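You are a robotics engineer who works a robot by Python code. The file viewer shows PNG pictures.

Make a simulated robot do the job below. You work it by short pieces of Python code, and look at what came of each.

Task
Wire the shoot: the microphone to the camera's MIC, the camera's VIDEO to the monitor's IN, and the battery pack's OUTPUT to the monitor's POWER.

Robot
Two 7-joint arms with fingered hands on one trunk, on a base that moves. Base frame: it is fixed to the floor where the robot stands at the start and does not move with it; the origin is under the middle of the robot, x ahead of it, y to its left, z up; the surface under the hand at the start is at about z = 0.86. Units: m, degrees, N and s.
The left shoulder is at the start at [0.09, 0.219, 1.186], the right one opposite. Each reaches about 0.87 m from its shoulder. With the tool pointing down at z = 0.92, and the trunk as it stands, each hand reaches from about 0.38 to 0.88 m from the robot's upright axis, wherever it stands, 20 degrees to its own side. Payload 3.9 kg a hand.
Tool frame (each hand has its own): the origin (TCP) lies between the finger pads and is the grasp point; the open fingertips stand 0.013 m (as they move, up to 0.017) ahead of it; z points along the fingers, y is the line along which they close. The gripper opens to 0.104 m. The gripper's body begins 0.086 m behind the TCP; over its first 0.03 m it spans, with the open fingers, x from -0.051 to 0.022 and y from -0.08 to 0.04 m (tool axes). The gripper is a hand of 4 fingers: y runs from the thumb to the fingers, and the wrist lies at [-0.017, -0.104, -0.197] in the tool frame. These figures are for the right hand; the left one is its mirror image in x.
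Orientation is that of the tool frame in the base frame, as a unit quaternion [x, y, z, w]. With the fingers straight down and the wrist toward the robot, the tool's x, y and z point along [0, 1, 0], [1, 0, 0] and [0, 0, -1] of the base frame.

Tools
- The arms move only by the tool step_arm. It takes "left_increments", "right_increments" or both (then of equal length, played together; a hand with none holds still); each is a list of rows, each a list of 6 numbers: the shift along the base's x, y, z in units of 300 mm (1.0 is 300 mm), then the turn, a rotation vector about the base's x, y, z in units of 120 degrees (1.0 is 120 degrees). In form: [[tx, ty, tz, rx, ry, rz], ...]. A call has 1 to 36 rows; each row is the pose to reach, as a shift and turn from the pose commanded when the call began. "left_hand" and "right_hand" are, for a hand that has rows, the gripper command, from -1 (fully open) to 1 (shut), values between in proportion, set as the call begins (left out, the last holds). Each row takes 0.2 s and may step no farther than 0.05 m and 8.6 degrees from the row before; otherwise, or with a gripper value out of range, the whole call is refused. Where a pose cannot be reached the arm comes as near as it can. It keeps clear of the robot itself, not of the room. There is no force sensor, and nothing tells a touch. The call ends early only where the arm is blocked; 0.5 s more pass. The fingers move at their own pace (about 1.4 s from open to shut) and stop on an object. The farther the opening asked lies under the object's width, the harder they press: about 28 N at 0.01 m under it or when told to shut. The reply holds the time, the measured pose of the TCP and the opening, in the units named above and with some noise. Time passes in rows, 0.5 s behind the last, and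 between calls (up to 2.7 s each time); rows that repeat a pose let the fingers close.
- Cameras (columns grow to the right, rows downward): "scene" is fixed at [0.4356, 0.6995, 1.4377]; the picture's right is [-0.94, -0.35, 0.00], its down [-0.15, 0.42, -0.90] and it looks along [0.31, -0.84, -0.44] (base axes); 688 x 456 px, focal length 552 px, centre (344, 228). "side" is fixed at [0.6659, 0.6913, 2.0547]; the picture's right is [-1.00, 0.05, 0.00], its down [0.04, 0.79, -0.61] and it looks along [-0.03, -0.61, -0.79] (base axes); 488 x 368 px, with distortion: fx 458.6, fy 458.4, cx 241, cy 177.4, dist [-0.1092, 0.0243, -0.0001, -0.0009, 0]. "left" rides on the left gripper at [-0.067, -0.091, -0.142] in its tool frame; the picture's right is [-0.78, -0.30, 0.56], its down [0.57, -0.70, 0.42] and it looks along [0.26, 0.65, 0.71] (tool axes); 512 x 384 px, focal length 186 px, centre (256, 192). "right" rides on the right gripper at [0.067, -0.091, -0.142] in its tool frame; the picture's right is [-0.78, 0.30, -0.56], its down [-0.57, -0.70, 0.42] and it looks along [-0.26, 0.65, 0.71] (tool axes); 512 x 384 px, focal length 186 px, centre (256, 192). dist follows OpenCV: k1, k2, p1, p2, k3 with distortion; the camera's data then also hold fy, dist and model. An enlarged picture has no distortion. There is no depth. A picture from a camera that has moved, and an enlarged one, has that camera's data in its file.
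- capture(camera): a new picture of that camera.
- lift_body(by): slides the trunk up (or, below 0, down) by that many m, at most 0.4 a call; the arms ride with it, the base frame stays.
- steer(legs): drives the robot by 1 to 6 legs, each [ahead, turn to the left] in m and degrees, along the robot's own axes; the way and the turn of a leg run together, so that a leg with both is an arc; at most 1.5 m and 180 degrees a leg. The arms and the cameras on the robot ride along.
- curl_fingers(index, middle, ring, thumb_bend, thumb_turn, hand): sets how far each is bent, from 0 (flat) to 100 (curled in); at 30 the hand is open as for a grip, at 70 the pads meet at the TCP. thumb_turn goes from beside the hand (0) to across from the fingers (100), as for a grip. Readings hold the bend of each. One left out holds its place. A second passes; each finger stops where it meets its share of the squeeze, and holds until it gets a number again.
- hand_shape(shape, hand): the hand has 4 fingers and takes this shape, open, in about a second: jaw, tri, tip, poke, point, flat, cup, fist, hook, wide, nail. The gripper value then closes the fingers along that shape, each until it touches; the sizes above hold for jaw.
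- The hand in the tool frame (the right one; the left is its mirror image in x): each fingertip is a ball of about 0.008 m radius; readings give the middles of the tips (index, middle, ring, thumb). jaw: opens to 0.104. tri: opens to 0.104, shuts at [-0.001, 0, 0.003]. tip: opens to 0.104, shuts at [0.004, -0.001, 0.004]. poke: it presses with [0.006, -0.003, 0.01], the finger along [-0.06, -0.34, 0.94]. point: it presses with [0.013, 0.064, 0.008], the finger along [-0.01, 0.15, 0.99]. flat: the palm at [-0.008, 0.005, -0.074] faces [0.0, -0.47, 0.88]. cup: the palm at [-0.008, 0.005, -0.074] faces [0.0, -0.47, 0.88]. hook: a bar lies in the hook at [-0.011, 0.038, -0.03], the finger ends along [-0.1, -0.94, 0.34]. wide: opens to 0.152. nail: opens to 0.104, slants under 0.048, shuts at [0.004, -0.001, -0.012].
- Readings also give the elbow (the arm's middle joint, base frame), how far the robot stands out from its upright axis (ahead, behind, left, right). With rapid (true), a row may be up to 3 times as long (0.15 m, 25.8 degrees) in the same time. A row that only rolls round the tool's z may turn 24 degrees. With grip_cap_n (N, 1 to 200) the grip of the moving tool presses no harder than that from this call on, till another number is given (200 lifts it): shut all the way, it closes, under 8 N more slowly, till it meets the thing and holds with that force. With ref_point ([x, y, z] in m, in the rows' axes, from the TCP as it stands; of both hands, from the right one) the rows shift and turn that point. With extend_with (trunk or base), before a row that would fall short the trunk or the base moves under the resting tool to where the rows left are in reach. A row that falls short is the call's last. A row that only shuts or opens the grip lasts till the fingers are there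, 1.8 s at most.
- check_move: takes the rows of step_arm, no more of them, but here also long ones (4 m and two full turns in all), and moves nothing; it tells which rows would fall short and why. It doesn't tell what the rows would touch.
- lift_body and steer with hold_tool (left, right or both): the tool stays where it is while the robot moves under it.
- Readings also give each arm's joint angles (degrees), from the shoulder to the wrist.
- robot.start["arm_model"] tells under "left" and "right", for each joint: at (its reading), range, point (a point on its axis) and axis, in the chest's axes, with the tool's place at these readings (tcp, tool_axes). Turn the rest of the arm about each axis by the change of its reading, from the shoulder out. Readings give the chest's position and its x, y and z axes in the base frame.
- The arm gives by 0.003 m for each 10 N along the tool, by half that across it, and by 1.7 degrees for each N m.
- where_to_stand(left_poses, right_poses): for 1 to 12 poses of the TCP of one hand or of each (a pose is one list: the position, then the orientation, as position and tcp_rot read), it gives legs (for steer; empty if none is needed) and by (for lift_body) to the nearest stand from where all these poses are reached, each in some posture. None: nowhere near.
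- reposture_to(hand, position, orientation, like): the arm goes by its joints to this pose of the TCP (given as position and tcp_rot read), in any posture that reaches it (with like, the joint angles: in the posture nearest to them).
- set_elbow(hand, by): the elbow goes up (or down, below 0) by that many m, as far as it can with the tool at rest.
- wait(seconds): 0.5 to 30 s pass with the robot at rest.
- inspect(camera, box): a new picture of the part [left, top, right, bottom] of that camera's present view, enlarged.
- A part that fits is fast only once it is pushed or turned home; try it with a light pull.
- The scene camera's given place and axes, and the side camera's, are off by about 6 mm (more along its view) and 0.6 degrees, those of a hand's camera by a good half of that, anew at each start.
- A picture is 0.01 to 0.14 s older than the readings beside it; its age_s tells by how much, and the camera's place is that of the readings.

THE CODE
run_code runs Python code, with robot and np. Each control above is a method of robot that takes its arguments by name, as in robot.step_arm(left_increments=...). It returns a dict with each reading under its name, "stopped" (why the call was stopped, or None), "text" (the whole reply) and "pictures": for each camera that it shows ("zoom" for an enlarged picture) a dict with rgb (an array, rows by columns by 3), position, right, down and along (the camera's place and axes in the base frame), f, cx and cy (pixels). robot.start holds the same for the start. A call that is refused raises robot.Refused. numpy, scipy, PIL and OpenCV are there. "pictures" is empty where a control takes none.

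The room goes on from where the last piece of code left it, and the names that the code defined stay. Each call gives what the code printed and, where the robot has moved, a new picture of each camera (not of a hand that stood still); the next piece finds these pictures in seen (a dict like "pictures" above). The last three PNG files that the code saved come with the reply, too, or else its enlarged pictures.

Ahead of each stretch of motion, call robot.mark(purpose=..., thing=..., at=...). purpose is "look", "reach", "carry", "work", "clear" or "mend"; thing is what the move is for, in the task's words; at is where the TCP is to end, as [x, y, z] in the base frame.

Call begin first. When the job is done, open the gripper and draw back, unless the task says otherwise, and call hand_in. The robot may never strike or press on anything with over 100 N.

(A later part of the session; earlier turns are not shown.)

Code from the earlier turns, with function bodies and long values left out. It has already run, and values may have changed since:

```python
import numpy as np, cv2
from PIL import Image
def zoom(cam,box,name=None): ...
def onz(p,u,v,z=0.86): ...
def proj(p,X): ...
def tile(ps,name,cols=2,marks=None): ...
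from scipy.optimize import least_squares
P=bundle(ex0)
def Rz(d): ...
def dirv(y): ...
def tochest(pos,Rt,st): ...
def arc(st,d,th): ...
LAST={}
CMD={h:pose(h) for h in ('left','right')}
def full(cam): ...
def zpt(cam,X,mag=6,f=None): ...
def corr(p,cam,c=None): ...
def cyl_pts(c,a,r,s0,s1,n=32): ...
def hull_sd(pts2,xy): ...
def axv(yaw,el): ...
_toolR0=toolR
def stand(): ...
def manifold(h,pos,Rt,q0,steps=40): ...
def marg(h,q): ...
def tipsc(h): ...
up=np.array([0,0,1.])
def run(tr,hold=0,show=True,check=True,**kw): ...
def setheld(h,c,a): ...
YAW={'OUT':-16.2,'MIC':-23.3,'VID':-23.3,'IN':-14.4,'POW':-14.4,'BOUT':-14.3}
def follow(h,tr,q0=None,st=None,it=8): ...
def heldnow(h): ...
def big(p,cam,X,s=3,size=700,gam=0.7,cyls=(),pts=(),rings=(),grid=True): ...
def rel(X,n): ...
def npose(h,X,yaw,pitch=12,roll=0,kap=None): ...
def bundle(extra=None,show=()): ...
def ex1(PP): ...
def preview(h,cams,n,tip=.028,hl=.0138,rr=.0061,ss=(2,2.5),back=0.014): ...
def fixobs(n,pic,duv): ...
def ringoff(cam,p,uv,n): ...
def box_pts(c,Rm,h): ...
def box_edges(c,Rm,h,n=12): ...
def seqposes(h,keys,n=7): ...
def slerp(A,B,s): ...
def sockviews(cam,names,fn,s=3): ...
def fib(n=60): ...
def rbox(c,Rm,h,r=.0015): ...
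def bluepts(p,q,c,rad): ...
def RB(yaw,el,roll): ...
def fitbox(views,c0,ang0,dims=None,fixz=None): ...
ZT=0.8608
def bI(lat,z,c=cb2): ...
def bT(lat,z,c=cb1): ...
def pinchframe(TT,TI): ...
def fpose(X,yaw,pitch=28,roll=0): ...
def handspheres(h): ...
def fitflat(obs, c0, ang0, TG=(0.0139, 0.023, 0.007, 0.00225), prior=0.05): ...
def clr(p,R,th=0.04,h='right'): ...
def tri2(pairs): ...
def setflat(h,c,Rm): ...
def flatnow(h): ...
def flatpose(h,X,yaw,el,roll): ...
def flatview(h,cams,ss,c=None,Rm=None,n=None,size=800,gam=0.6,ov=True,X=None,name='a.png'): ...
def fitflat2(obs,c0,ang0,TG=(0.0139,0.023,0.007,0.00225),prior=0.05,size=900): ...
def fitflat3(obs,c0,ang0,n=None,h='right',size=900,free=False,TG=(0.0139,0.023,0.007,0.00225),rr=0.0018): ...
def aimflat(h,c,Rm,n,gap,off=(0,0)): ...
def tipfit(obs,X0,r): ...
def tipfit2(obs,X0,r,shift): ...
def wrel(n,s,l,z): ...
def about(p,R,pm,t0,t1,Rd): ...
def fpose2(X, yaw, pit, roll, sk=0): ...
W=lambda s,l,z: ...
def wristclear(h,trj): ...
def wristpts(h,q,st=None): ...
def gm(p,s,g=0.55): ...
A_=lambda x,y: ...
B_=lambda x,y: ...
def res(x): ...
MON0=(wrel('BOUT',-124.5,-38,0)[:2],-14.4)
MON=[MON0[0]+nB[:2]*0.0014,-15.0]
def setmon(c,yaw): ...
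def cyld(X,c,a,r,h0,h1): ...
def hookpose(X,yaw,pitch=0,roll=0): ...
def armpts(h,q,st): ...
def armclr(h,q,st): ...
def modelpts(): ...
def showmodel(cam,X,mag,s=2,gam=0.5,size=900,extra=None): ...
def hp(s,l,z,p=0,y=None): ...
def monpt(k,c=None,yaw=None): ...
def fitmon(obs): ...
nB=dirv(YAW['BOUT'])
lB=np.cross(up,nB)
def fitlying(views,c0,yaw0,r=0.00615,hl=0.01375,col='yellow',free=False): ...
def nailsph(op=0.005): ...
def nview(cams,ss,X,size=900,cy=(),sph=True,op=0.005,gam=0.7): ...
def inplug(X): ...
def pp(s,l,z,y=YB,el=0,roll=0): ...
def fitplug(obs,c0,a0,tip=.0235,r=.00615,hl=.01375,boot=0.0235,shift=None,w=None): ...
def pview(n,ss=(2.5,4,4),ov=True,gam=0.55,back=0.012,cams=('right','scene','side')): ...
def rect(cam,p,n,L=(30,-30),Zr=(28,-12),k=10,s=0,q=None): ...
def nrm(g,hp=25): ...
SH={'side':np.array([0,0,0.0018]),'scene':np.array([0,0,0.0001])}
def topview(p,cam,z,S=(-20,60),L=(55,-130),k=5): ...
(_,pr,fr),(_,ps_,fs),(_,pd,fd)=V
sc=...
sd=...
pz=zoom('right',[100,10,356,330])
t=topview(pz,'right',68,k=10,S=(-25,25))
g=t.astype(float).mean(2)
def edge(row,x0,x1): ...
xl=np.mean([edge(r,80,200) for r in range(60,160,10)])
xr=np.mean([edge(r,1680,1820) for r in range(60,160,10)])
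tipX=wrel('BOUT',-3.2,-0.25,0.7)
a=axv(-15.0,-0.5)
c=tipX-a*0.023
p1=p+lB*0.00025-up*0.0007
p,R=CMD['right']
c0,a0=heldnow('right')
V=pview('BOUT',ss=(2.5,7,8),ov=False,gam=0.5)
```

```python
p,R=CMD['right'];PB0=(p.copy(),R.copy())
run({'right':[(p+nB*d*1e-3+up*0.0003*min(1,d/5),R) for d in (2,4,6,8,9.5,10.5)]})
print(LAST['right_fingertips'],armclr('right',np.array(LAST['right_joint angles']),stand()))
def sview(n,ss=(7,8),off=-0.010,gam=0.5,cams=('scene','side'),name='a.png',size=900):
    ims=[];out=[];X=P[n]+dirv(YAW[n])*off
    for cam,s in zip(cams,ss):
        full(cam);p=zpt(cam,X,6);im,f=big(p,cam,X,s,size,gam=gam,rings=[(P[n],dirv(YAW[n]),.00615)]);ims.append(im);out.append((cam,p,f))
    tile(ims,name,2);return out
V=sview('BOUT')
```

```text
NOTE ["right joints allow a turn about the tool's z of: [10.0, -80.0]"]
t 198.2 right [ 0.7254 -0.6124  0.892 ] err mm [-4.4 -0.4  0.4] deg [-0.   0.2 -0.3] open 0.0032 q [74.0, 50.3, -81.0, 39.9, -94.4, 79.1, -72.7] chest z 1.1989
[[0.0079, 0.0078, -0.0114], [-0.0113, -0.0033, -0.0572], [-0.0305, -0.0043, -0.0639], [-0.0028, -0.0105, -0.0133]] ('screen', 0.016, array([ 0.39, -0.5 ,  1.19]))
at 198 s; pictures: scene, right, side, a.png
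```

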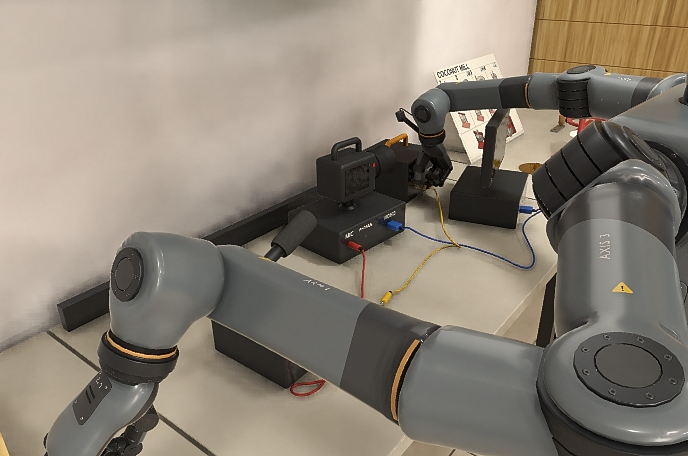

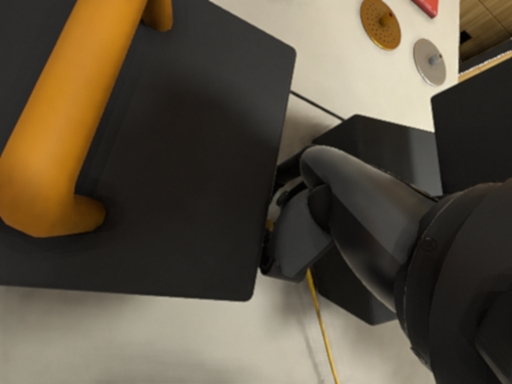

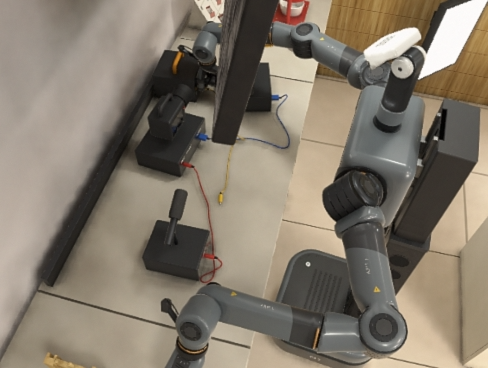

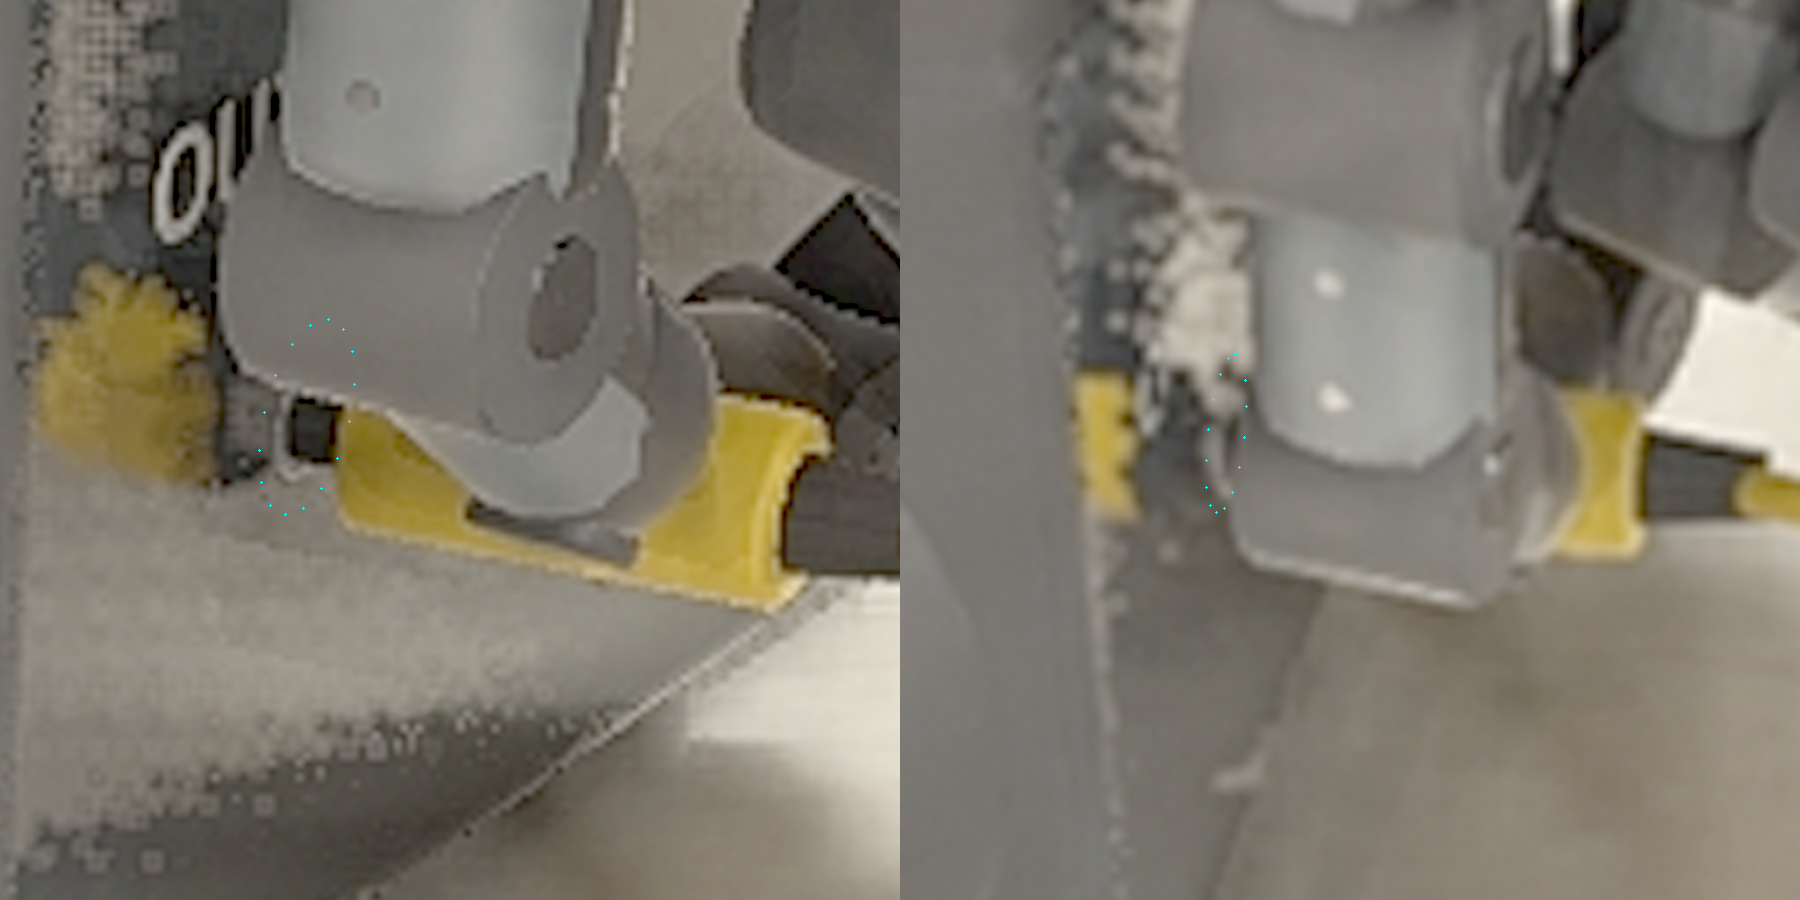

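```python
def fitin(obs,n,shift=None,r=.00615,hl=.01375,size=900,piv=0.002,g0=4.):
    # plug whose pin is in socket n: unknown gap, yaw, el
    v=dirv(YAW[n]);Q=[]
    for (cam,p,f),d in obs:
        q=dict(corr(p,cam))
        if shift and cam in shift: q['position']=np.array(q['position'])+shift[cam]
        Q.append((q,{k:np.array([f(x[0]%size,x[1]%size) for x in w]) if k=='edge' else np.array(f(w[0]%size,w[1]%size)) for k,w in d.items()}))
    def un(x):
        a=axv(YAW[n]+x[1],x[2]);return P[n]+v*piv-a*(piv+x[0]*1e-3+hl),a
    def res(x):
        c,a=un(x);out=[]
        for q,d in Q:
            k=q['f']/((c-q['position'])@q['along'])/1000
            if 'edge' in d: out+=list(hull_sd(proj(q,cyl_pts(c,a,r,-hl,hl,64)),d['edge'])/k)
            if 'rear' in d: out+=list((proj(q,c-a*hl)-d['rear'])/k)
            if 'boot' in d: out+=list((proj(q,c-a*.0235)-d['boot'])/k*0.5)
        return np.array(out)
    s=least_squares(res,[g0,.1,.1]);print('gap %.1f dyaw %.1f el %.1f'%tuple(s.x),'res',s.fun.round(1));return un(s.x)
c,a=fitin([(V[0],{'edge':[(336,470),(340,500),(370,528),(500,552),(640,581),(750,604),(730,395),(790,405),(829,440)]}),(V[1],{'edge':[(1575,390),(1630,392),(1570,557),(1625,560),(1646,420),(1642,535)],'boot':(1765,490)})],'BOUT',SH)
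print([rel(t,'BOUT') for t in tipsc('right')[[0,3]]])
full('right');pz=zoom('right',[100,10,356,330]);t=topview(pz,'right',68,k=10,S=(-30,15),L=(55,-60))
Image.fromarray(cv2.resize(np.clip((t/255.)**0.7*255,0,255).astype(np.uint8),None,fx=1.5,fy=1.5)).save('a.png')
```

```text
gap 4.7 dyaw 5.0 el -0.3 res [ 0.1  0.  -0.1 -0.2 -0.   0.1 -0.1  0.  -0.1  0.3  0.4  0.3  0.2 -0.
  0.1 -0.3 -0.1]
[array([-16.1, -10.7,   1.6]), array([-21.1,   8.1,  10.3])]
at 198 s; pictures: a.png
```

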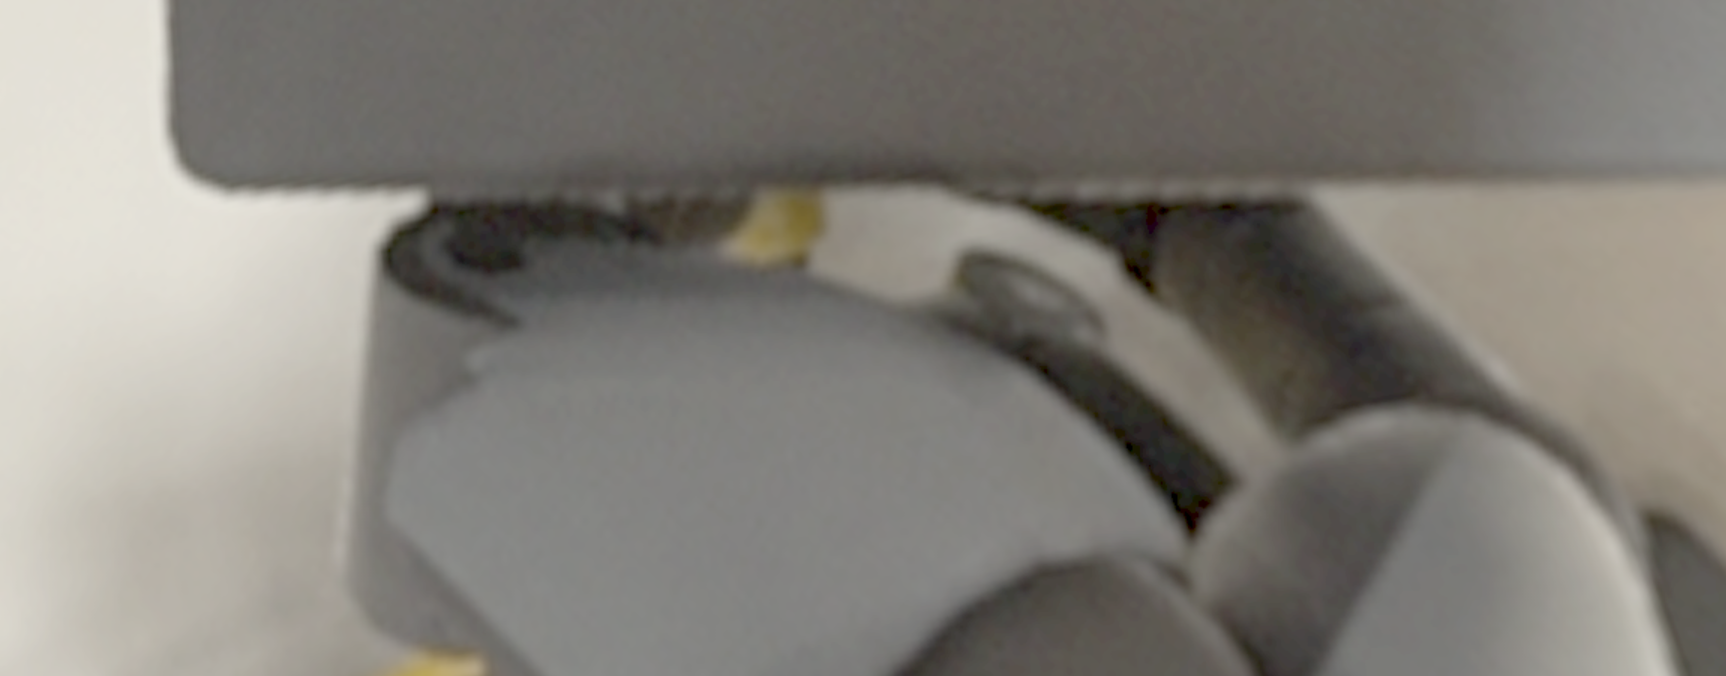

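```python
p,R=CMD['right']
run({'right':[(p+lB*d*1e-3+nB*e*1e-3,R) for d,e in ((0.8,0),(1.6,0),(2.4,0.3),(3.0,0.8))]})
print(LAST['right_fingertips'],[rel(t,'BOUT') for t in tipsc('right')[[0,3]]])
V=sview('BOUT')
```

```text
NOTE ["right joints allow a turn about the tool's z of: [10.0, -80.0]"]
t 199.7 right [ 0.7287 -0.6119  0.8909] err mm [-2.7 -2.6 -0.7] deg [ 0.1  0.  -0.3] open 0.0035 q [74.1, 50.0, -81.0, 39.8, -94.4, 79.1, -72.5] chest z 1.1969
[[0.0079, 0.0078, -0.0114], [-0.0113, -0.0033, -0.0572], [-0.0305, -0.0043, -0.0639], [-0.0015, -0.0122, -0.014]] [array([-13.8, -11.1,   0.5]), array([-17.2,   8.5,  10.6])]
at 200 s; pictures: scene, right, side, a.png
```

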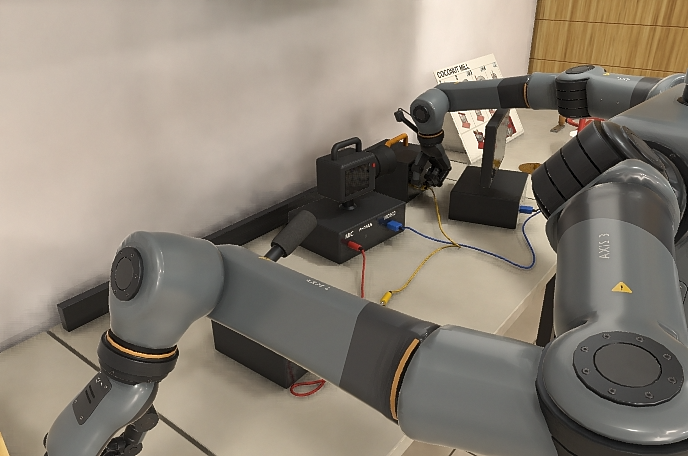

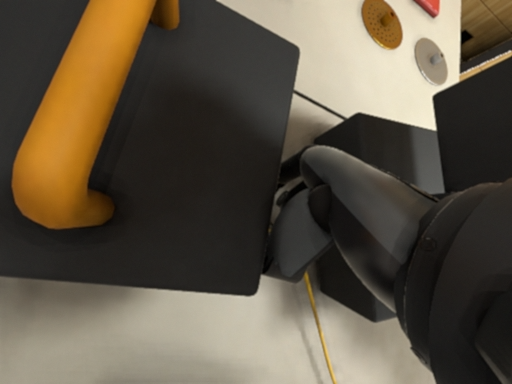

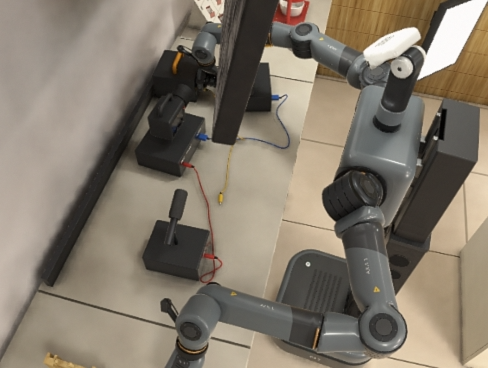

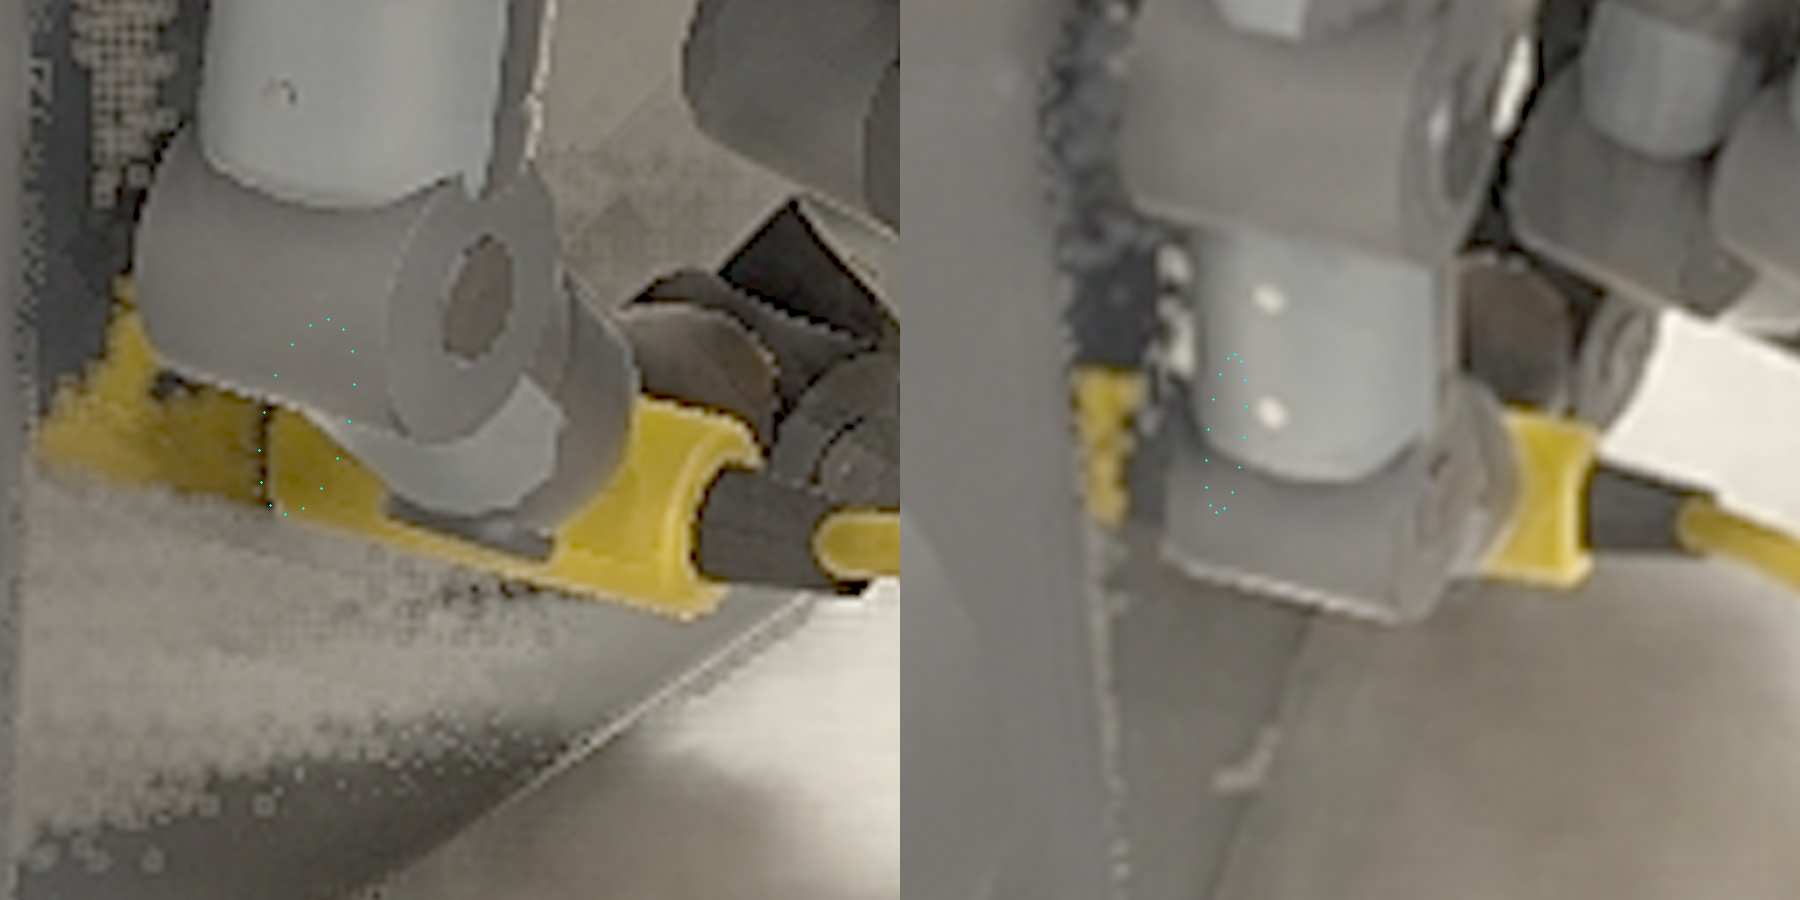

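```python
c,a=fitin([(V[0],{'edge':[(270,440),(270,480),(300,522),(420,553),(550,586),(680,617),(650,397),(720,412),(760,450)]}),(V[1],{'edge':[(1520,411),(1580,419),(1495,577),(1560,587),(1597,445),(1590,565)],'boot':(1712,525)})],'BOUT',SH)
V=sview('BOUT',ss=(14,4),off=-0.003,gam=0.4)
```

```text
gap 1.1 dyaw -1.1 el 0.3 res [ 0.2  0.2  0.1  0.2  0.2  0.2  0.2  0.3 -0.   0.3  0.4  0.3  0.3 -0.2
  0.4 -0.4 -0. ]
at 200 s; pictures: a.png
```

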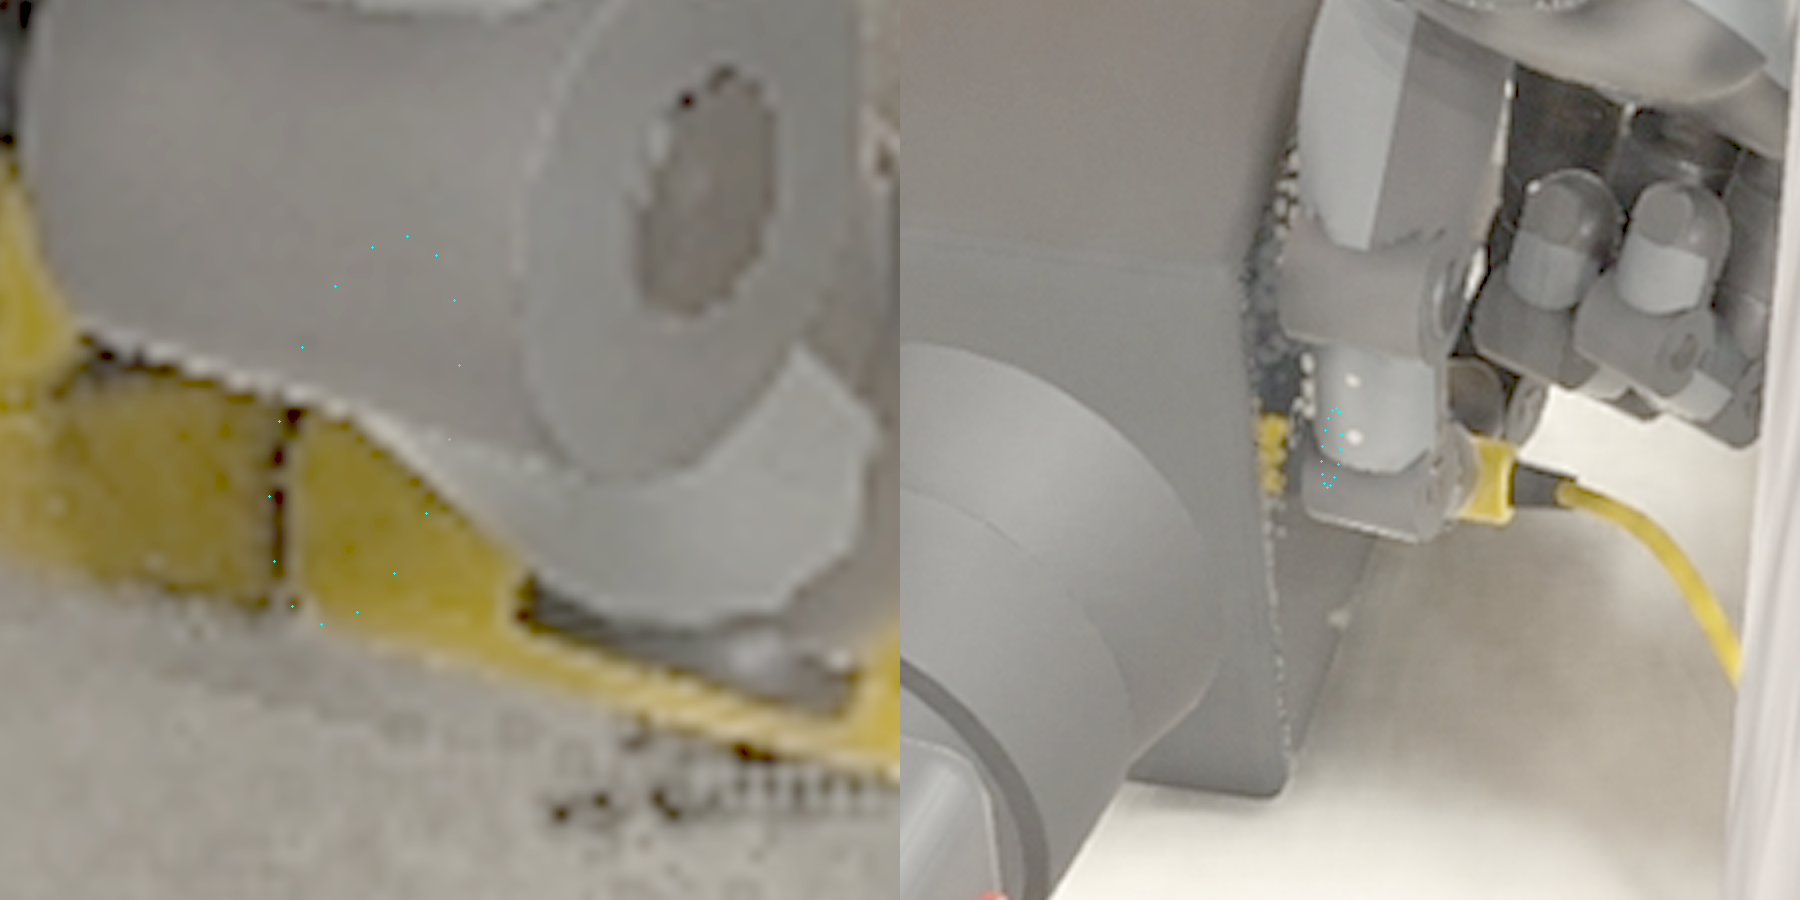

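```python
p,R=CMD['right']
run({'right':[(p+nB*0.001-lB*0.0002,R),(p+nB*0.0022-lB*0.0004,R)]})
print(LAST['right_fingertips'],[rel(t,'BOUT') for t in tipsc('right')[[0,3]]])
V=sview('BOUT',ss=(14,7),off=-0.006,gam=0.4,cams=('scene','scene'))
```

```text
NOTE ["right joints allow a turn about the tool's z of: [10.0, -80.0]"]
t 200.6 right [ 0.7293 -0.6118  0.8901] err mm [-4.1 -1.6 -1.5] deg [-0.1  0.  -0.3] open 0.0038 q [74.2, 49.6, -80.9, 39.2, -94.4, 79.1, -72.7] chest z 1.1969
[[0.0079, 0.0078, -0.0114], [-0.0113, -0.0033, -0.0572], [-0.0305, -0.0043, -0.0639], [-0.0015, -0.0122, -0.014]] [array([-12.1,  -9.3,   1.1]), array([-15.4,  10.2,  11.2])]
at 201 s; pictures: scene, side, a.png
```

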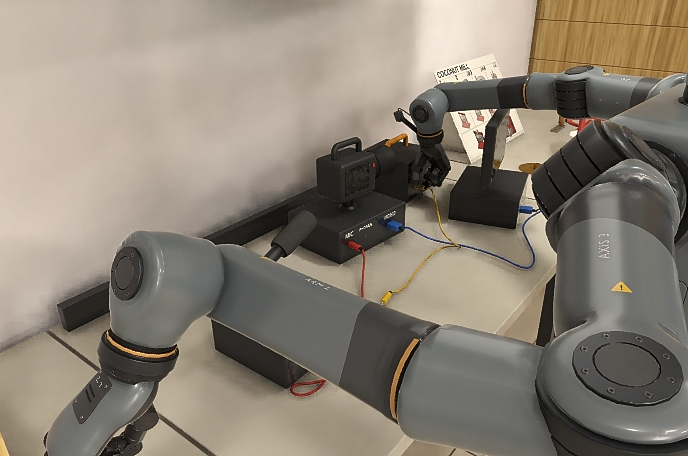

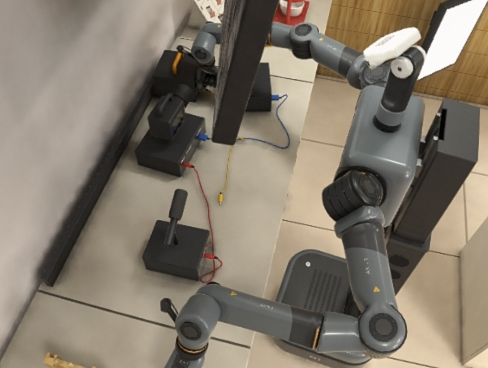

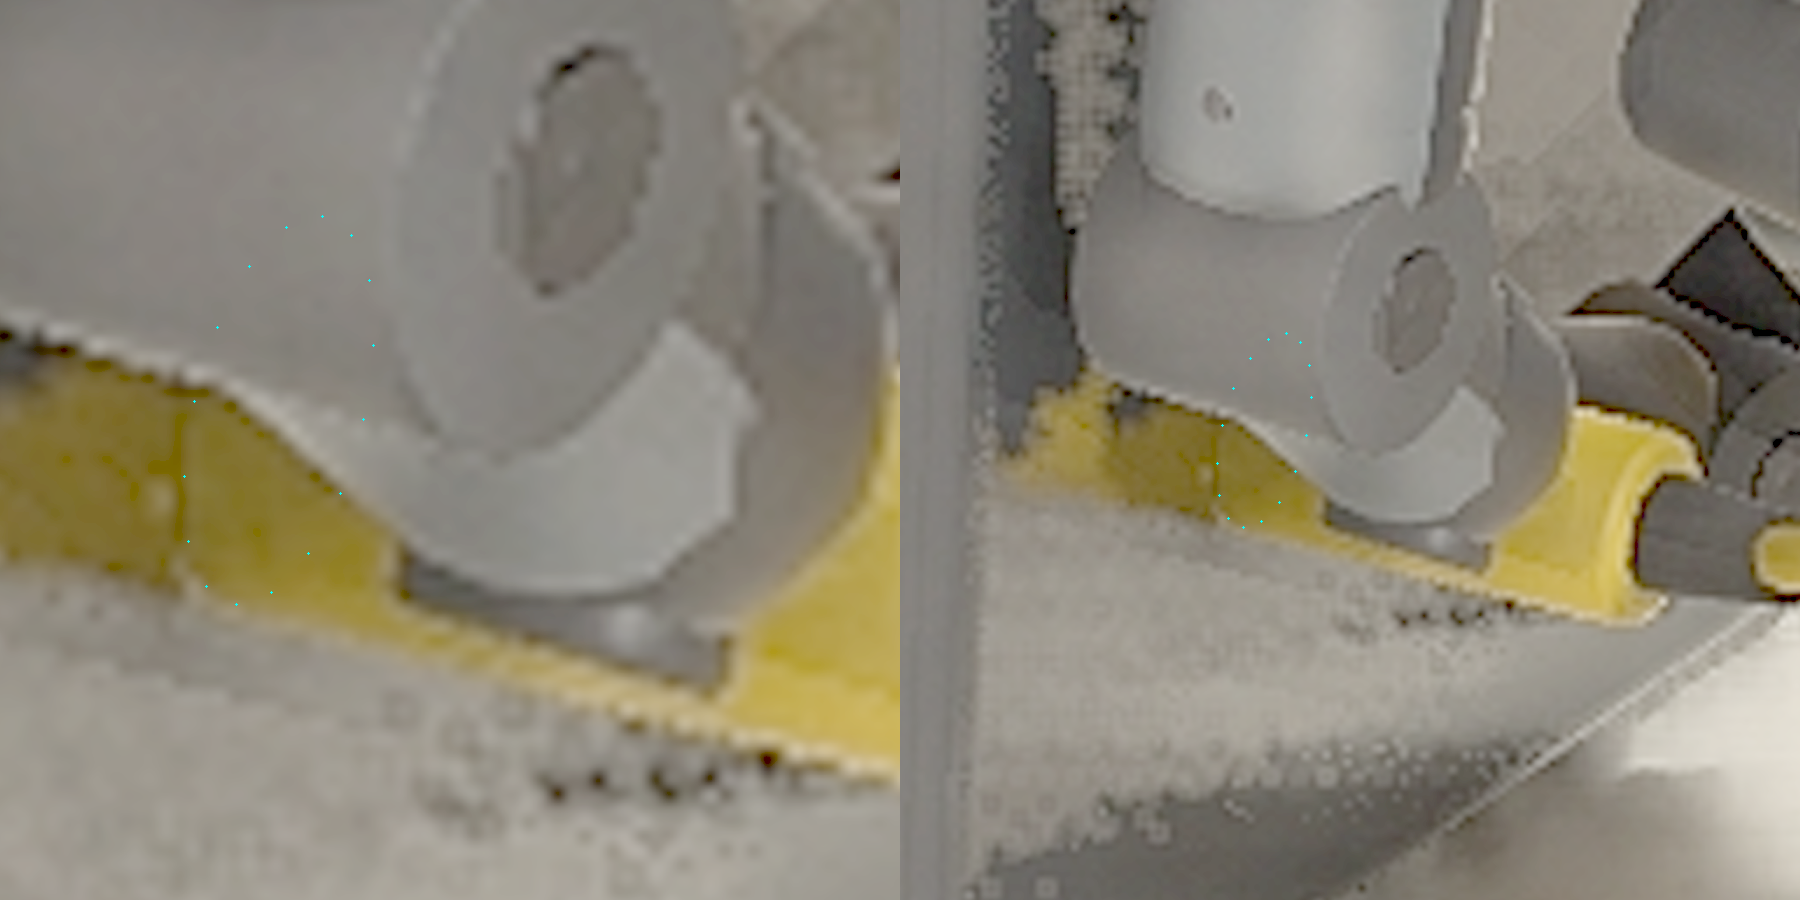

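```python
p,R=CMD['right'];PBH=(p.copy(),R.copy())
run({'right':[(p-nB*d*1e-3-lB*e*1e-3,R) for d,e in ((2.5,0.7),(4.5,1.3),(5.8,1.5))]})
print(LAST['right_fingertips'],[rel(t,'BOUT') for t in tipsc('right')[[0,3]]])
V=sview('BOUT',ss=(14,7),off=-0.006,gam=0.4,cams=('scene','scene'))
```

```text
NOTE ["right joints allow a turn about the tool's z of: [20.0, -80.0]"]
t 201.7 right [ 0.7288 -0.6117  0.892 ] err mm [ 1.4 -1.5  0.4] deg [ 0.  -0.  -0.1] open 0.0034 q [74.0, 50.8, -80.9, 41.1, -94.4, 78.9, -72.2] chest z 1.198
[[0.0079, 0.0078, -0.0114], [-0.0113, -0.0033, -0.0572], [-0.0305, -0.0043, -0.0639], [0.0001, -0.012, -0.0131]] [array([-13. ,  -8.5,   2. ]), array([-14.9,  10.6,  11.3])]
at 202 s; pictures: scene, side, a.png
```

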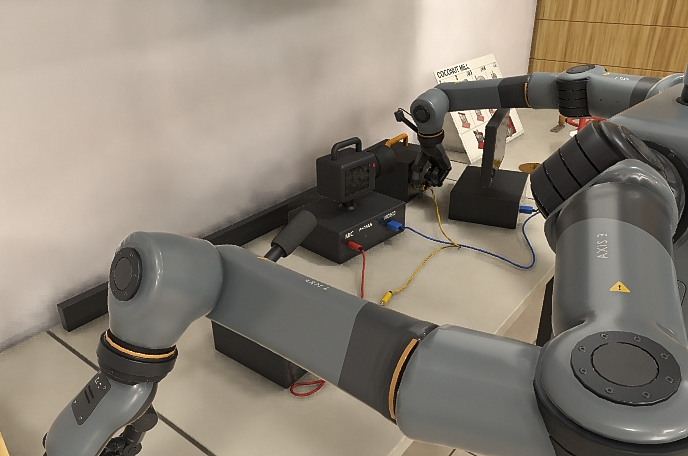

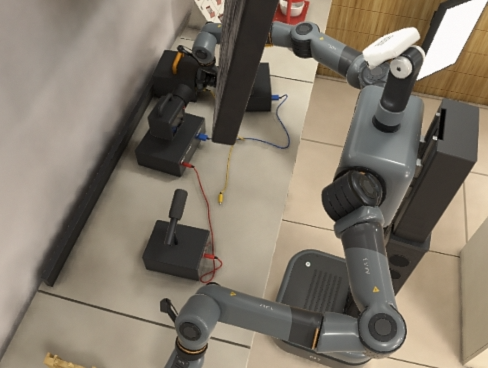

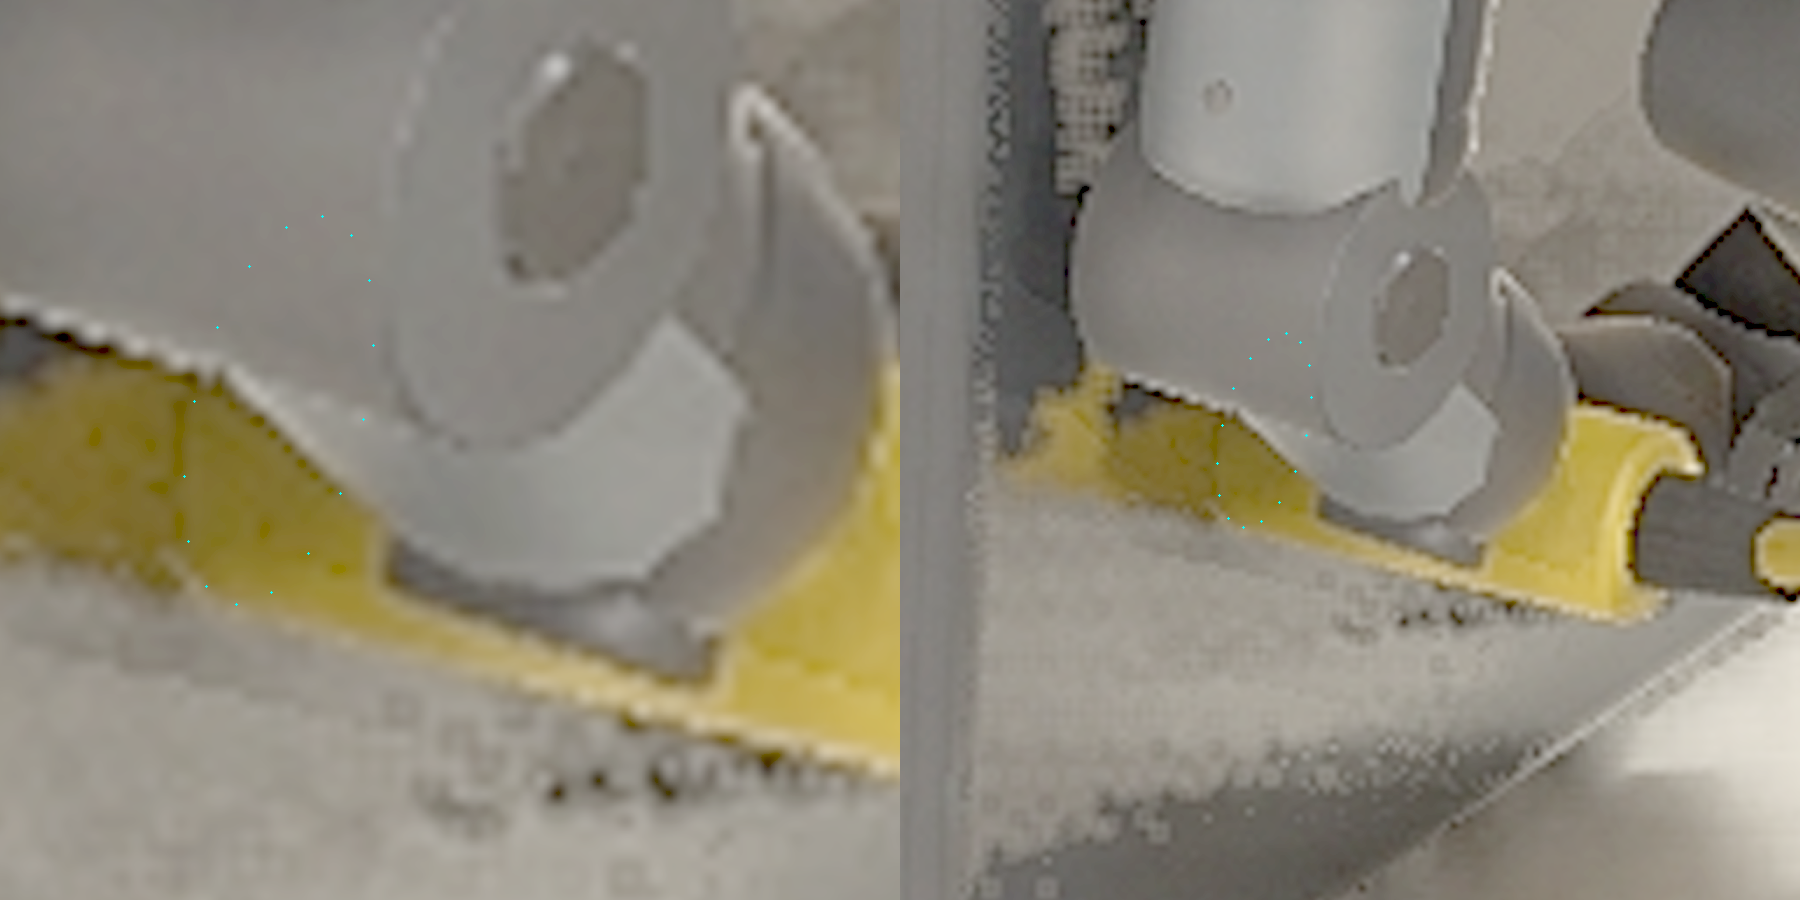

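```python
p,R=CMD['right']
run({'right':[(p-nB*0.001,R)]})
print(LAST['right_fingertips'])
V=sview('BOUT',ss=(14,7),off=-0.006,gam=0.4,cams=('scene','scene'))
a_=robot.capture(camera='side')['pictures']['side'];full('scene')
Y=onz(corr(a_,'side'),221,199,ZT+0.006);print(Y)
ims=[];VY=[]
for cam,s in (('scene',2),('side',2.5)):
    p=zpt(cam,Y,6);im,f=big(p,cam,Y,s,800,gam=0.9);ims.append(im);VY.append((cam,p))
tile(ims,'b.png',2)
```

```text
NOTE ["right joints allow a turn about the tool's z of: [20.0, -80.0]"]
t 202.4 right [ 0.7284 -0.6112  0.892 ] err mm [ 2.  -1.2  0.4] deg [ 0.  -0.  -0.1] open 0.0035 q [74.0, 51.0, -80.9, 41.4, -94.4, 78.9, -72.0] chest z 1.198
[[0.0079, 0.0078, -0.0114], [-0.0113, -0.0033, -0.0572], [-0.0305, -0.0043, -0.0639], [0.0004, -0.0118, -0.0122]]
[ 0.6729 -0.1293  0.8668]
at 202 s; pictures: scene, side, a.png, b.png
```

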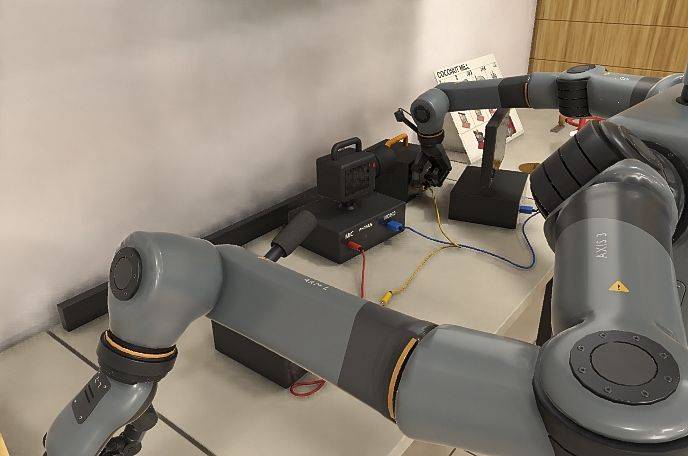

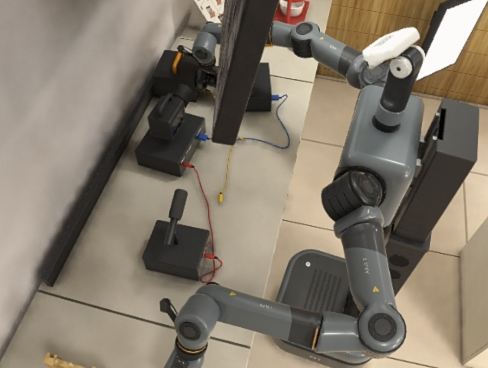

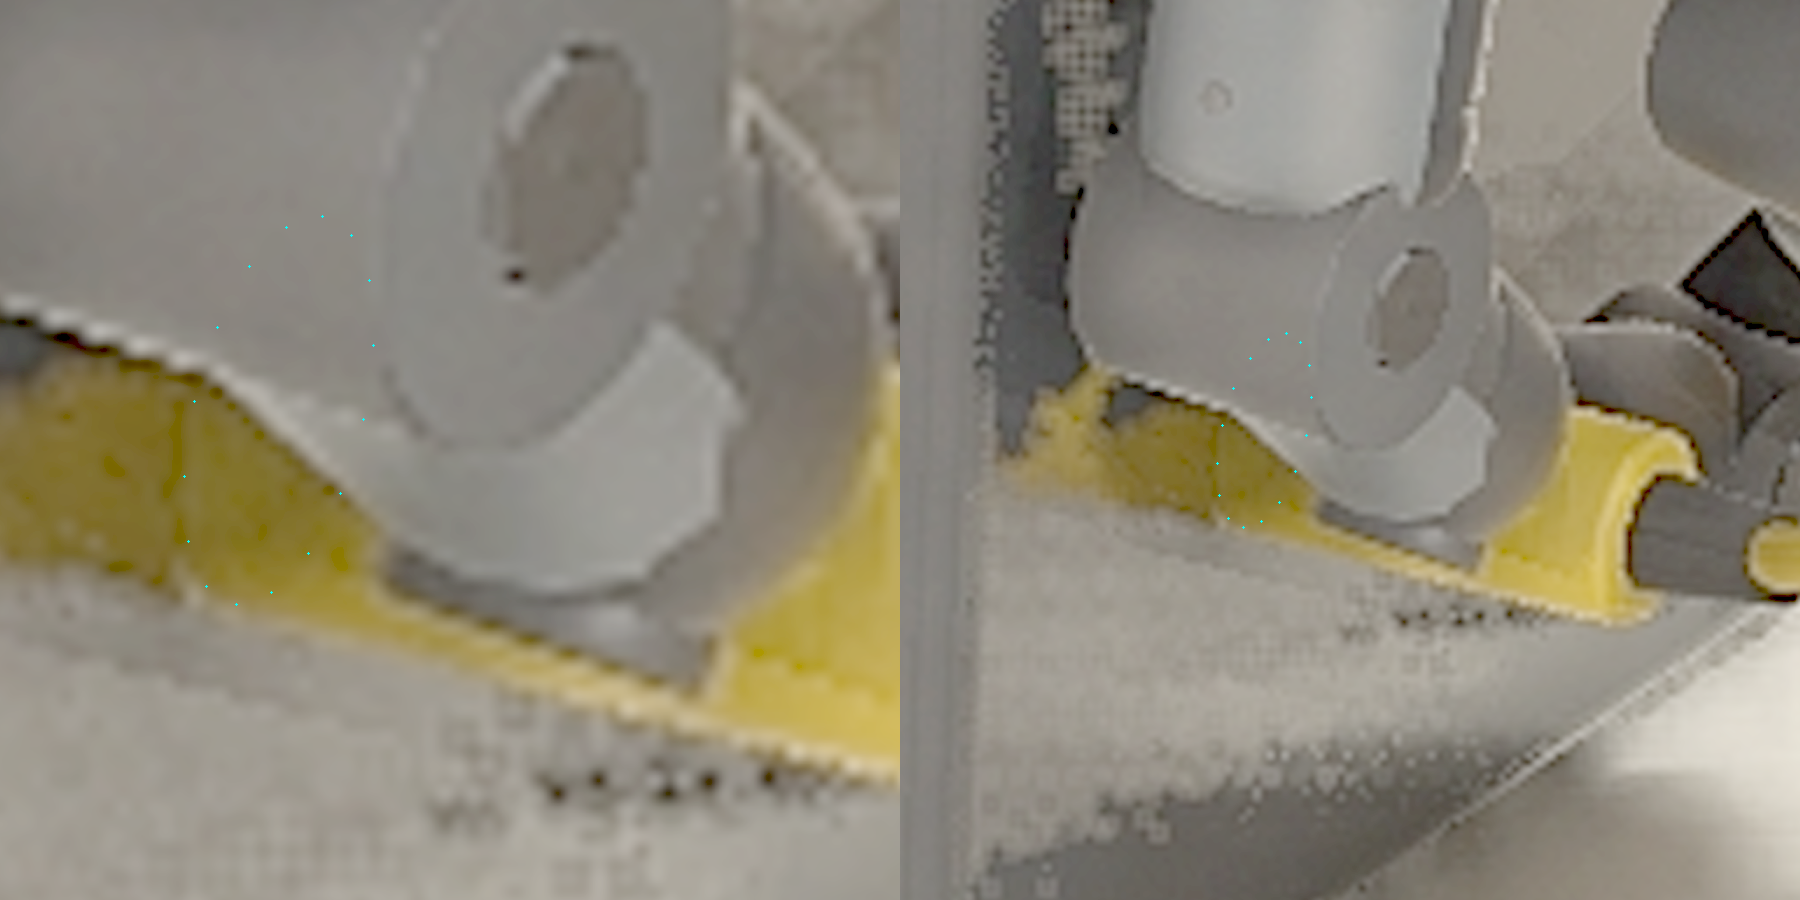

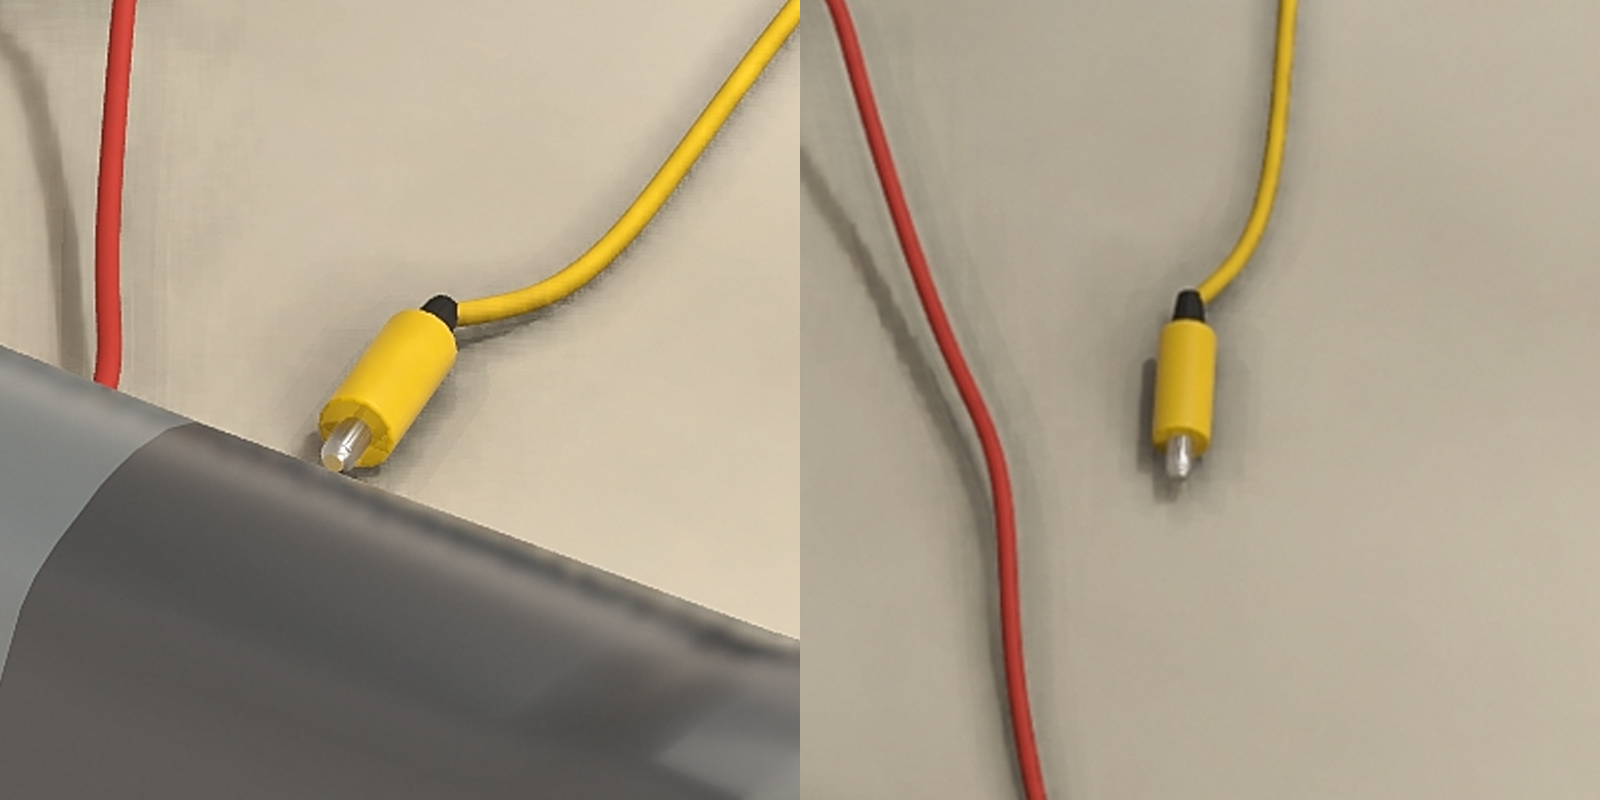

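```python
y1,yw1=fitlying(VY,np.array([0.675,-0.134,ZT+.006]),86,col='y',free=True)
y1b,yw1b=fitlying(VY[1:],np.array([0.675,-0.134,ZT+.006]),86,col='y')
MONf=(MON[0].copy(),MON[1]);MONt=(MON0[0]-nB[:2]*0.018,MON0[1]+1.5)
POWb=Rz(-MON0[1])@(P['POW']-np.r_[MON0[0],0]);INb=Rz(-MON0[1])@(P['IN']-np.r_[MON0[0],0]);print(POWb,INb)
DIP=np.array([0.0196,0.0238,-0.0173])
def pushpose(mon,e=0.042,z=0.922,off=0,pitch=12,dy=0,roll=0):
    X=monpt((-.079-off,e,z),*mon);R=_toolR0('right',mon[1]+dy,pitch,roll);return X-R@DIP,R
def bestm(p,R,s2,q0):
    pc,Rc=tochest(p,R,s2);M=manifold('right',pc,Rc,follow('right',[(p,R)],q0=q0,st=s2,it=40)[0][0],14)
    if not M: return None
    o=[(round(marg('right',q)),armclr('right',q,s2)[2][2],armclr('right',q,s2)[1]) for q in M];o=[x for x in o if x[1]<1.33]
    return max(o) if o else None
st=stand();q0=[86,52,-73,83,-116,113,-51]
for d in (0,0.05,0.08,0.11,0.14):
    s2=arc(st,-d,0)+(st[3],)
    setmon(*MONf);r1=[bestm(*pushpose(MONf,off=0.012,pitch=pt),s2,q0) for pt in (12,25)]
    setmon(*MONt);Xp=monpt(POWb,*MONt);v=dirv(MONt[1])
    r2=[bestm(*npose('right',Xp-v*0.05,MONt[1]-4,12,rl),s2,q0) for rl in (0,18)]
    r3=bestm(*npose('right',y1,yw1,12),s2,[92,17,-91,99,-122,87,-41])
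    print(d,'push',r1,'POW',r2,'pick',r3)
setmon(*MONf)
```

```text
[ 0.6761 -0.1338  0.8656] yaw 85.3 med 0.51
[ 0.6762 -0.1326  0.8669] yaw 84.8 med 0.38
[-0.0807 -0.0603  0.8991] [-0.0807  0.0643  0.8992]
0 push [(14, np.float64(1.26), 0.083), (11, np.float64(1.32), 0.104)] POW [(37, np.float64(1.28), 0.072), (46, np.float64(1.25), 0.107)] pick (37, np.float64(1.28), 0.132)
0.05 push [(22, np.float64(1.3), 0.076), (18, np.float64(1.24), 0.117)] POW [(42, np.float64(1.27), 0.076), (50, np.float64(1.26), 0.108)] pick (39, np.float64(1.27), 0.132)
0.08 push [(28, np.float64(1.3), 0.078), (23, np.float64(1.22), 0.121)] POW [(43, np.float64(1.26), 0.079), (49, np.float64(1.25), 0.109)] pick (43, np.float64(1.24), 0.132)
0.11 push [(34, np.float64(1.29), 0.081), (26, np.float64(1.3), 0.108)] POW [(43, np.float64(1.26), 0.082), (49, np.float64(1.25), 0.107)] pick (45, np.float64(1.23), 0.133)
0.14 push [(40, np.float64(1.27), 0.086), (29, np.float64(1.29), 0.11)] POW [(43, np.float64(1.24), 0.088), (48, np.float64(1.24), 0.106)] pick (47, np.float64(1.2), 0.133)
at 202 s; pictures: none, as the robot has not moved
```

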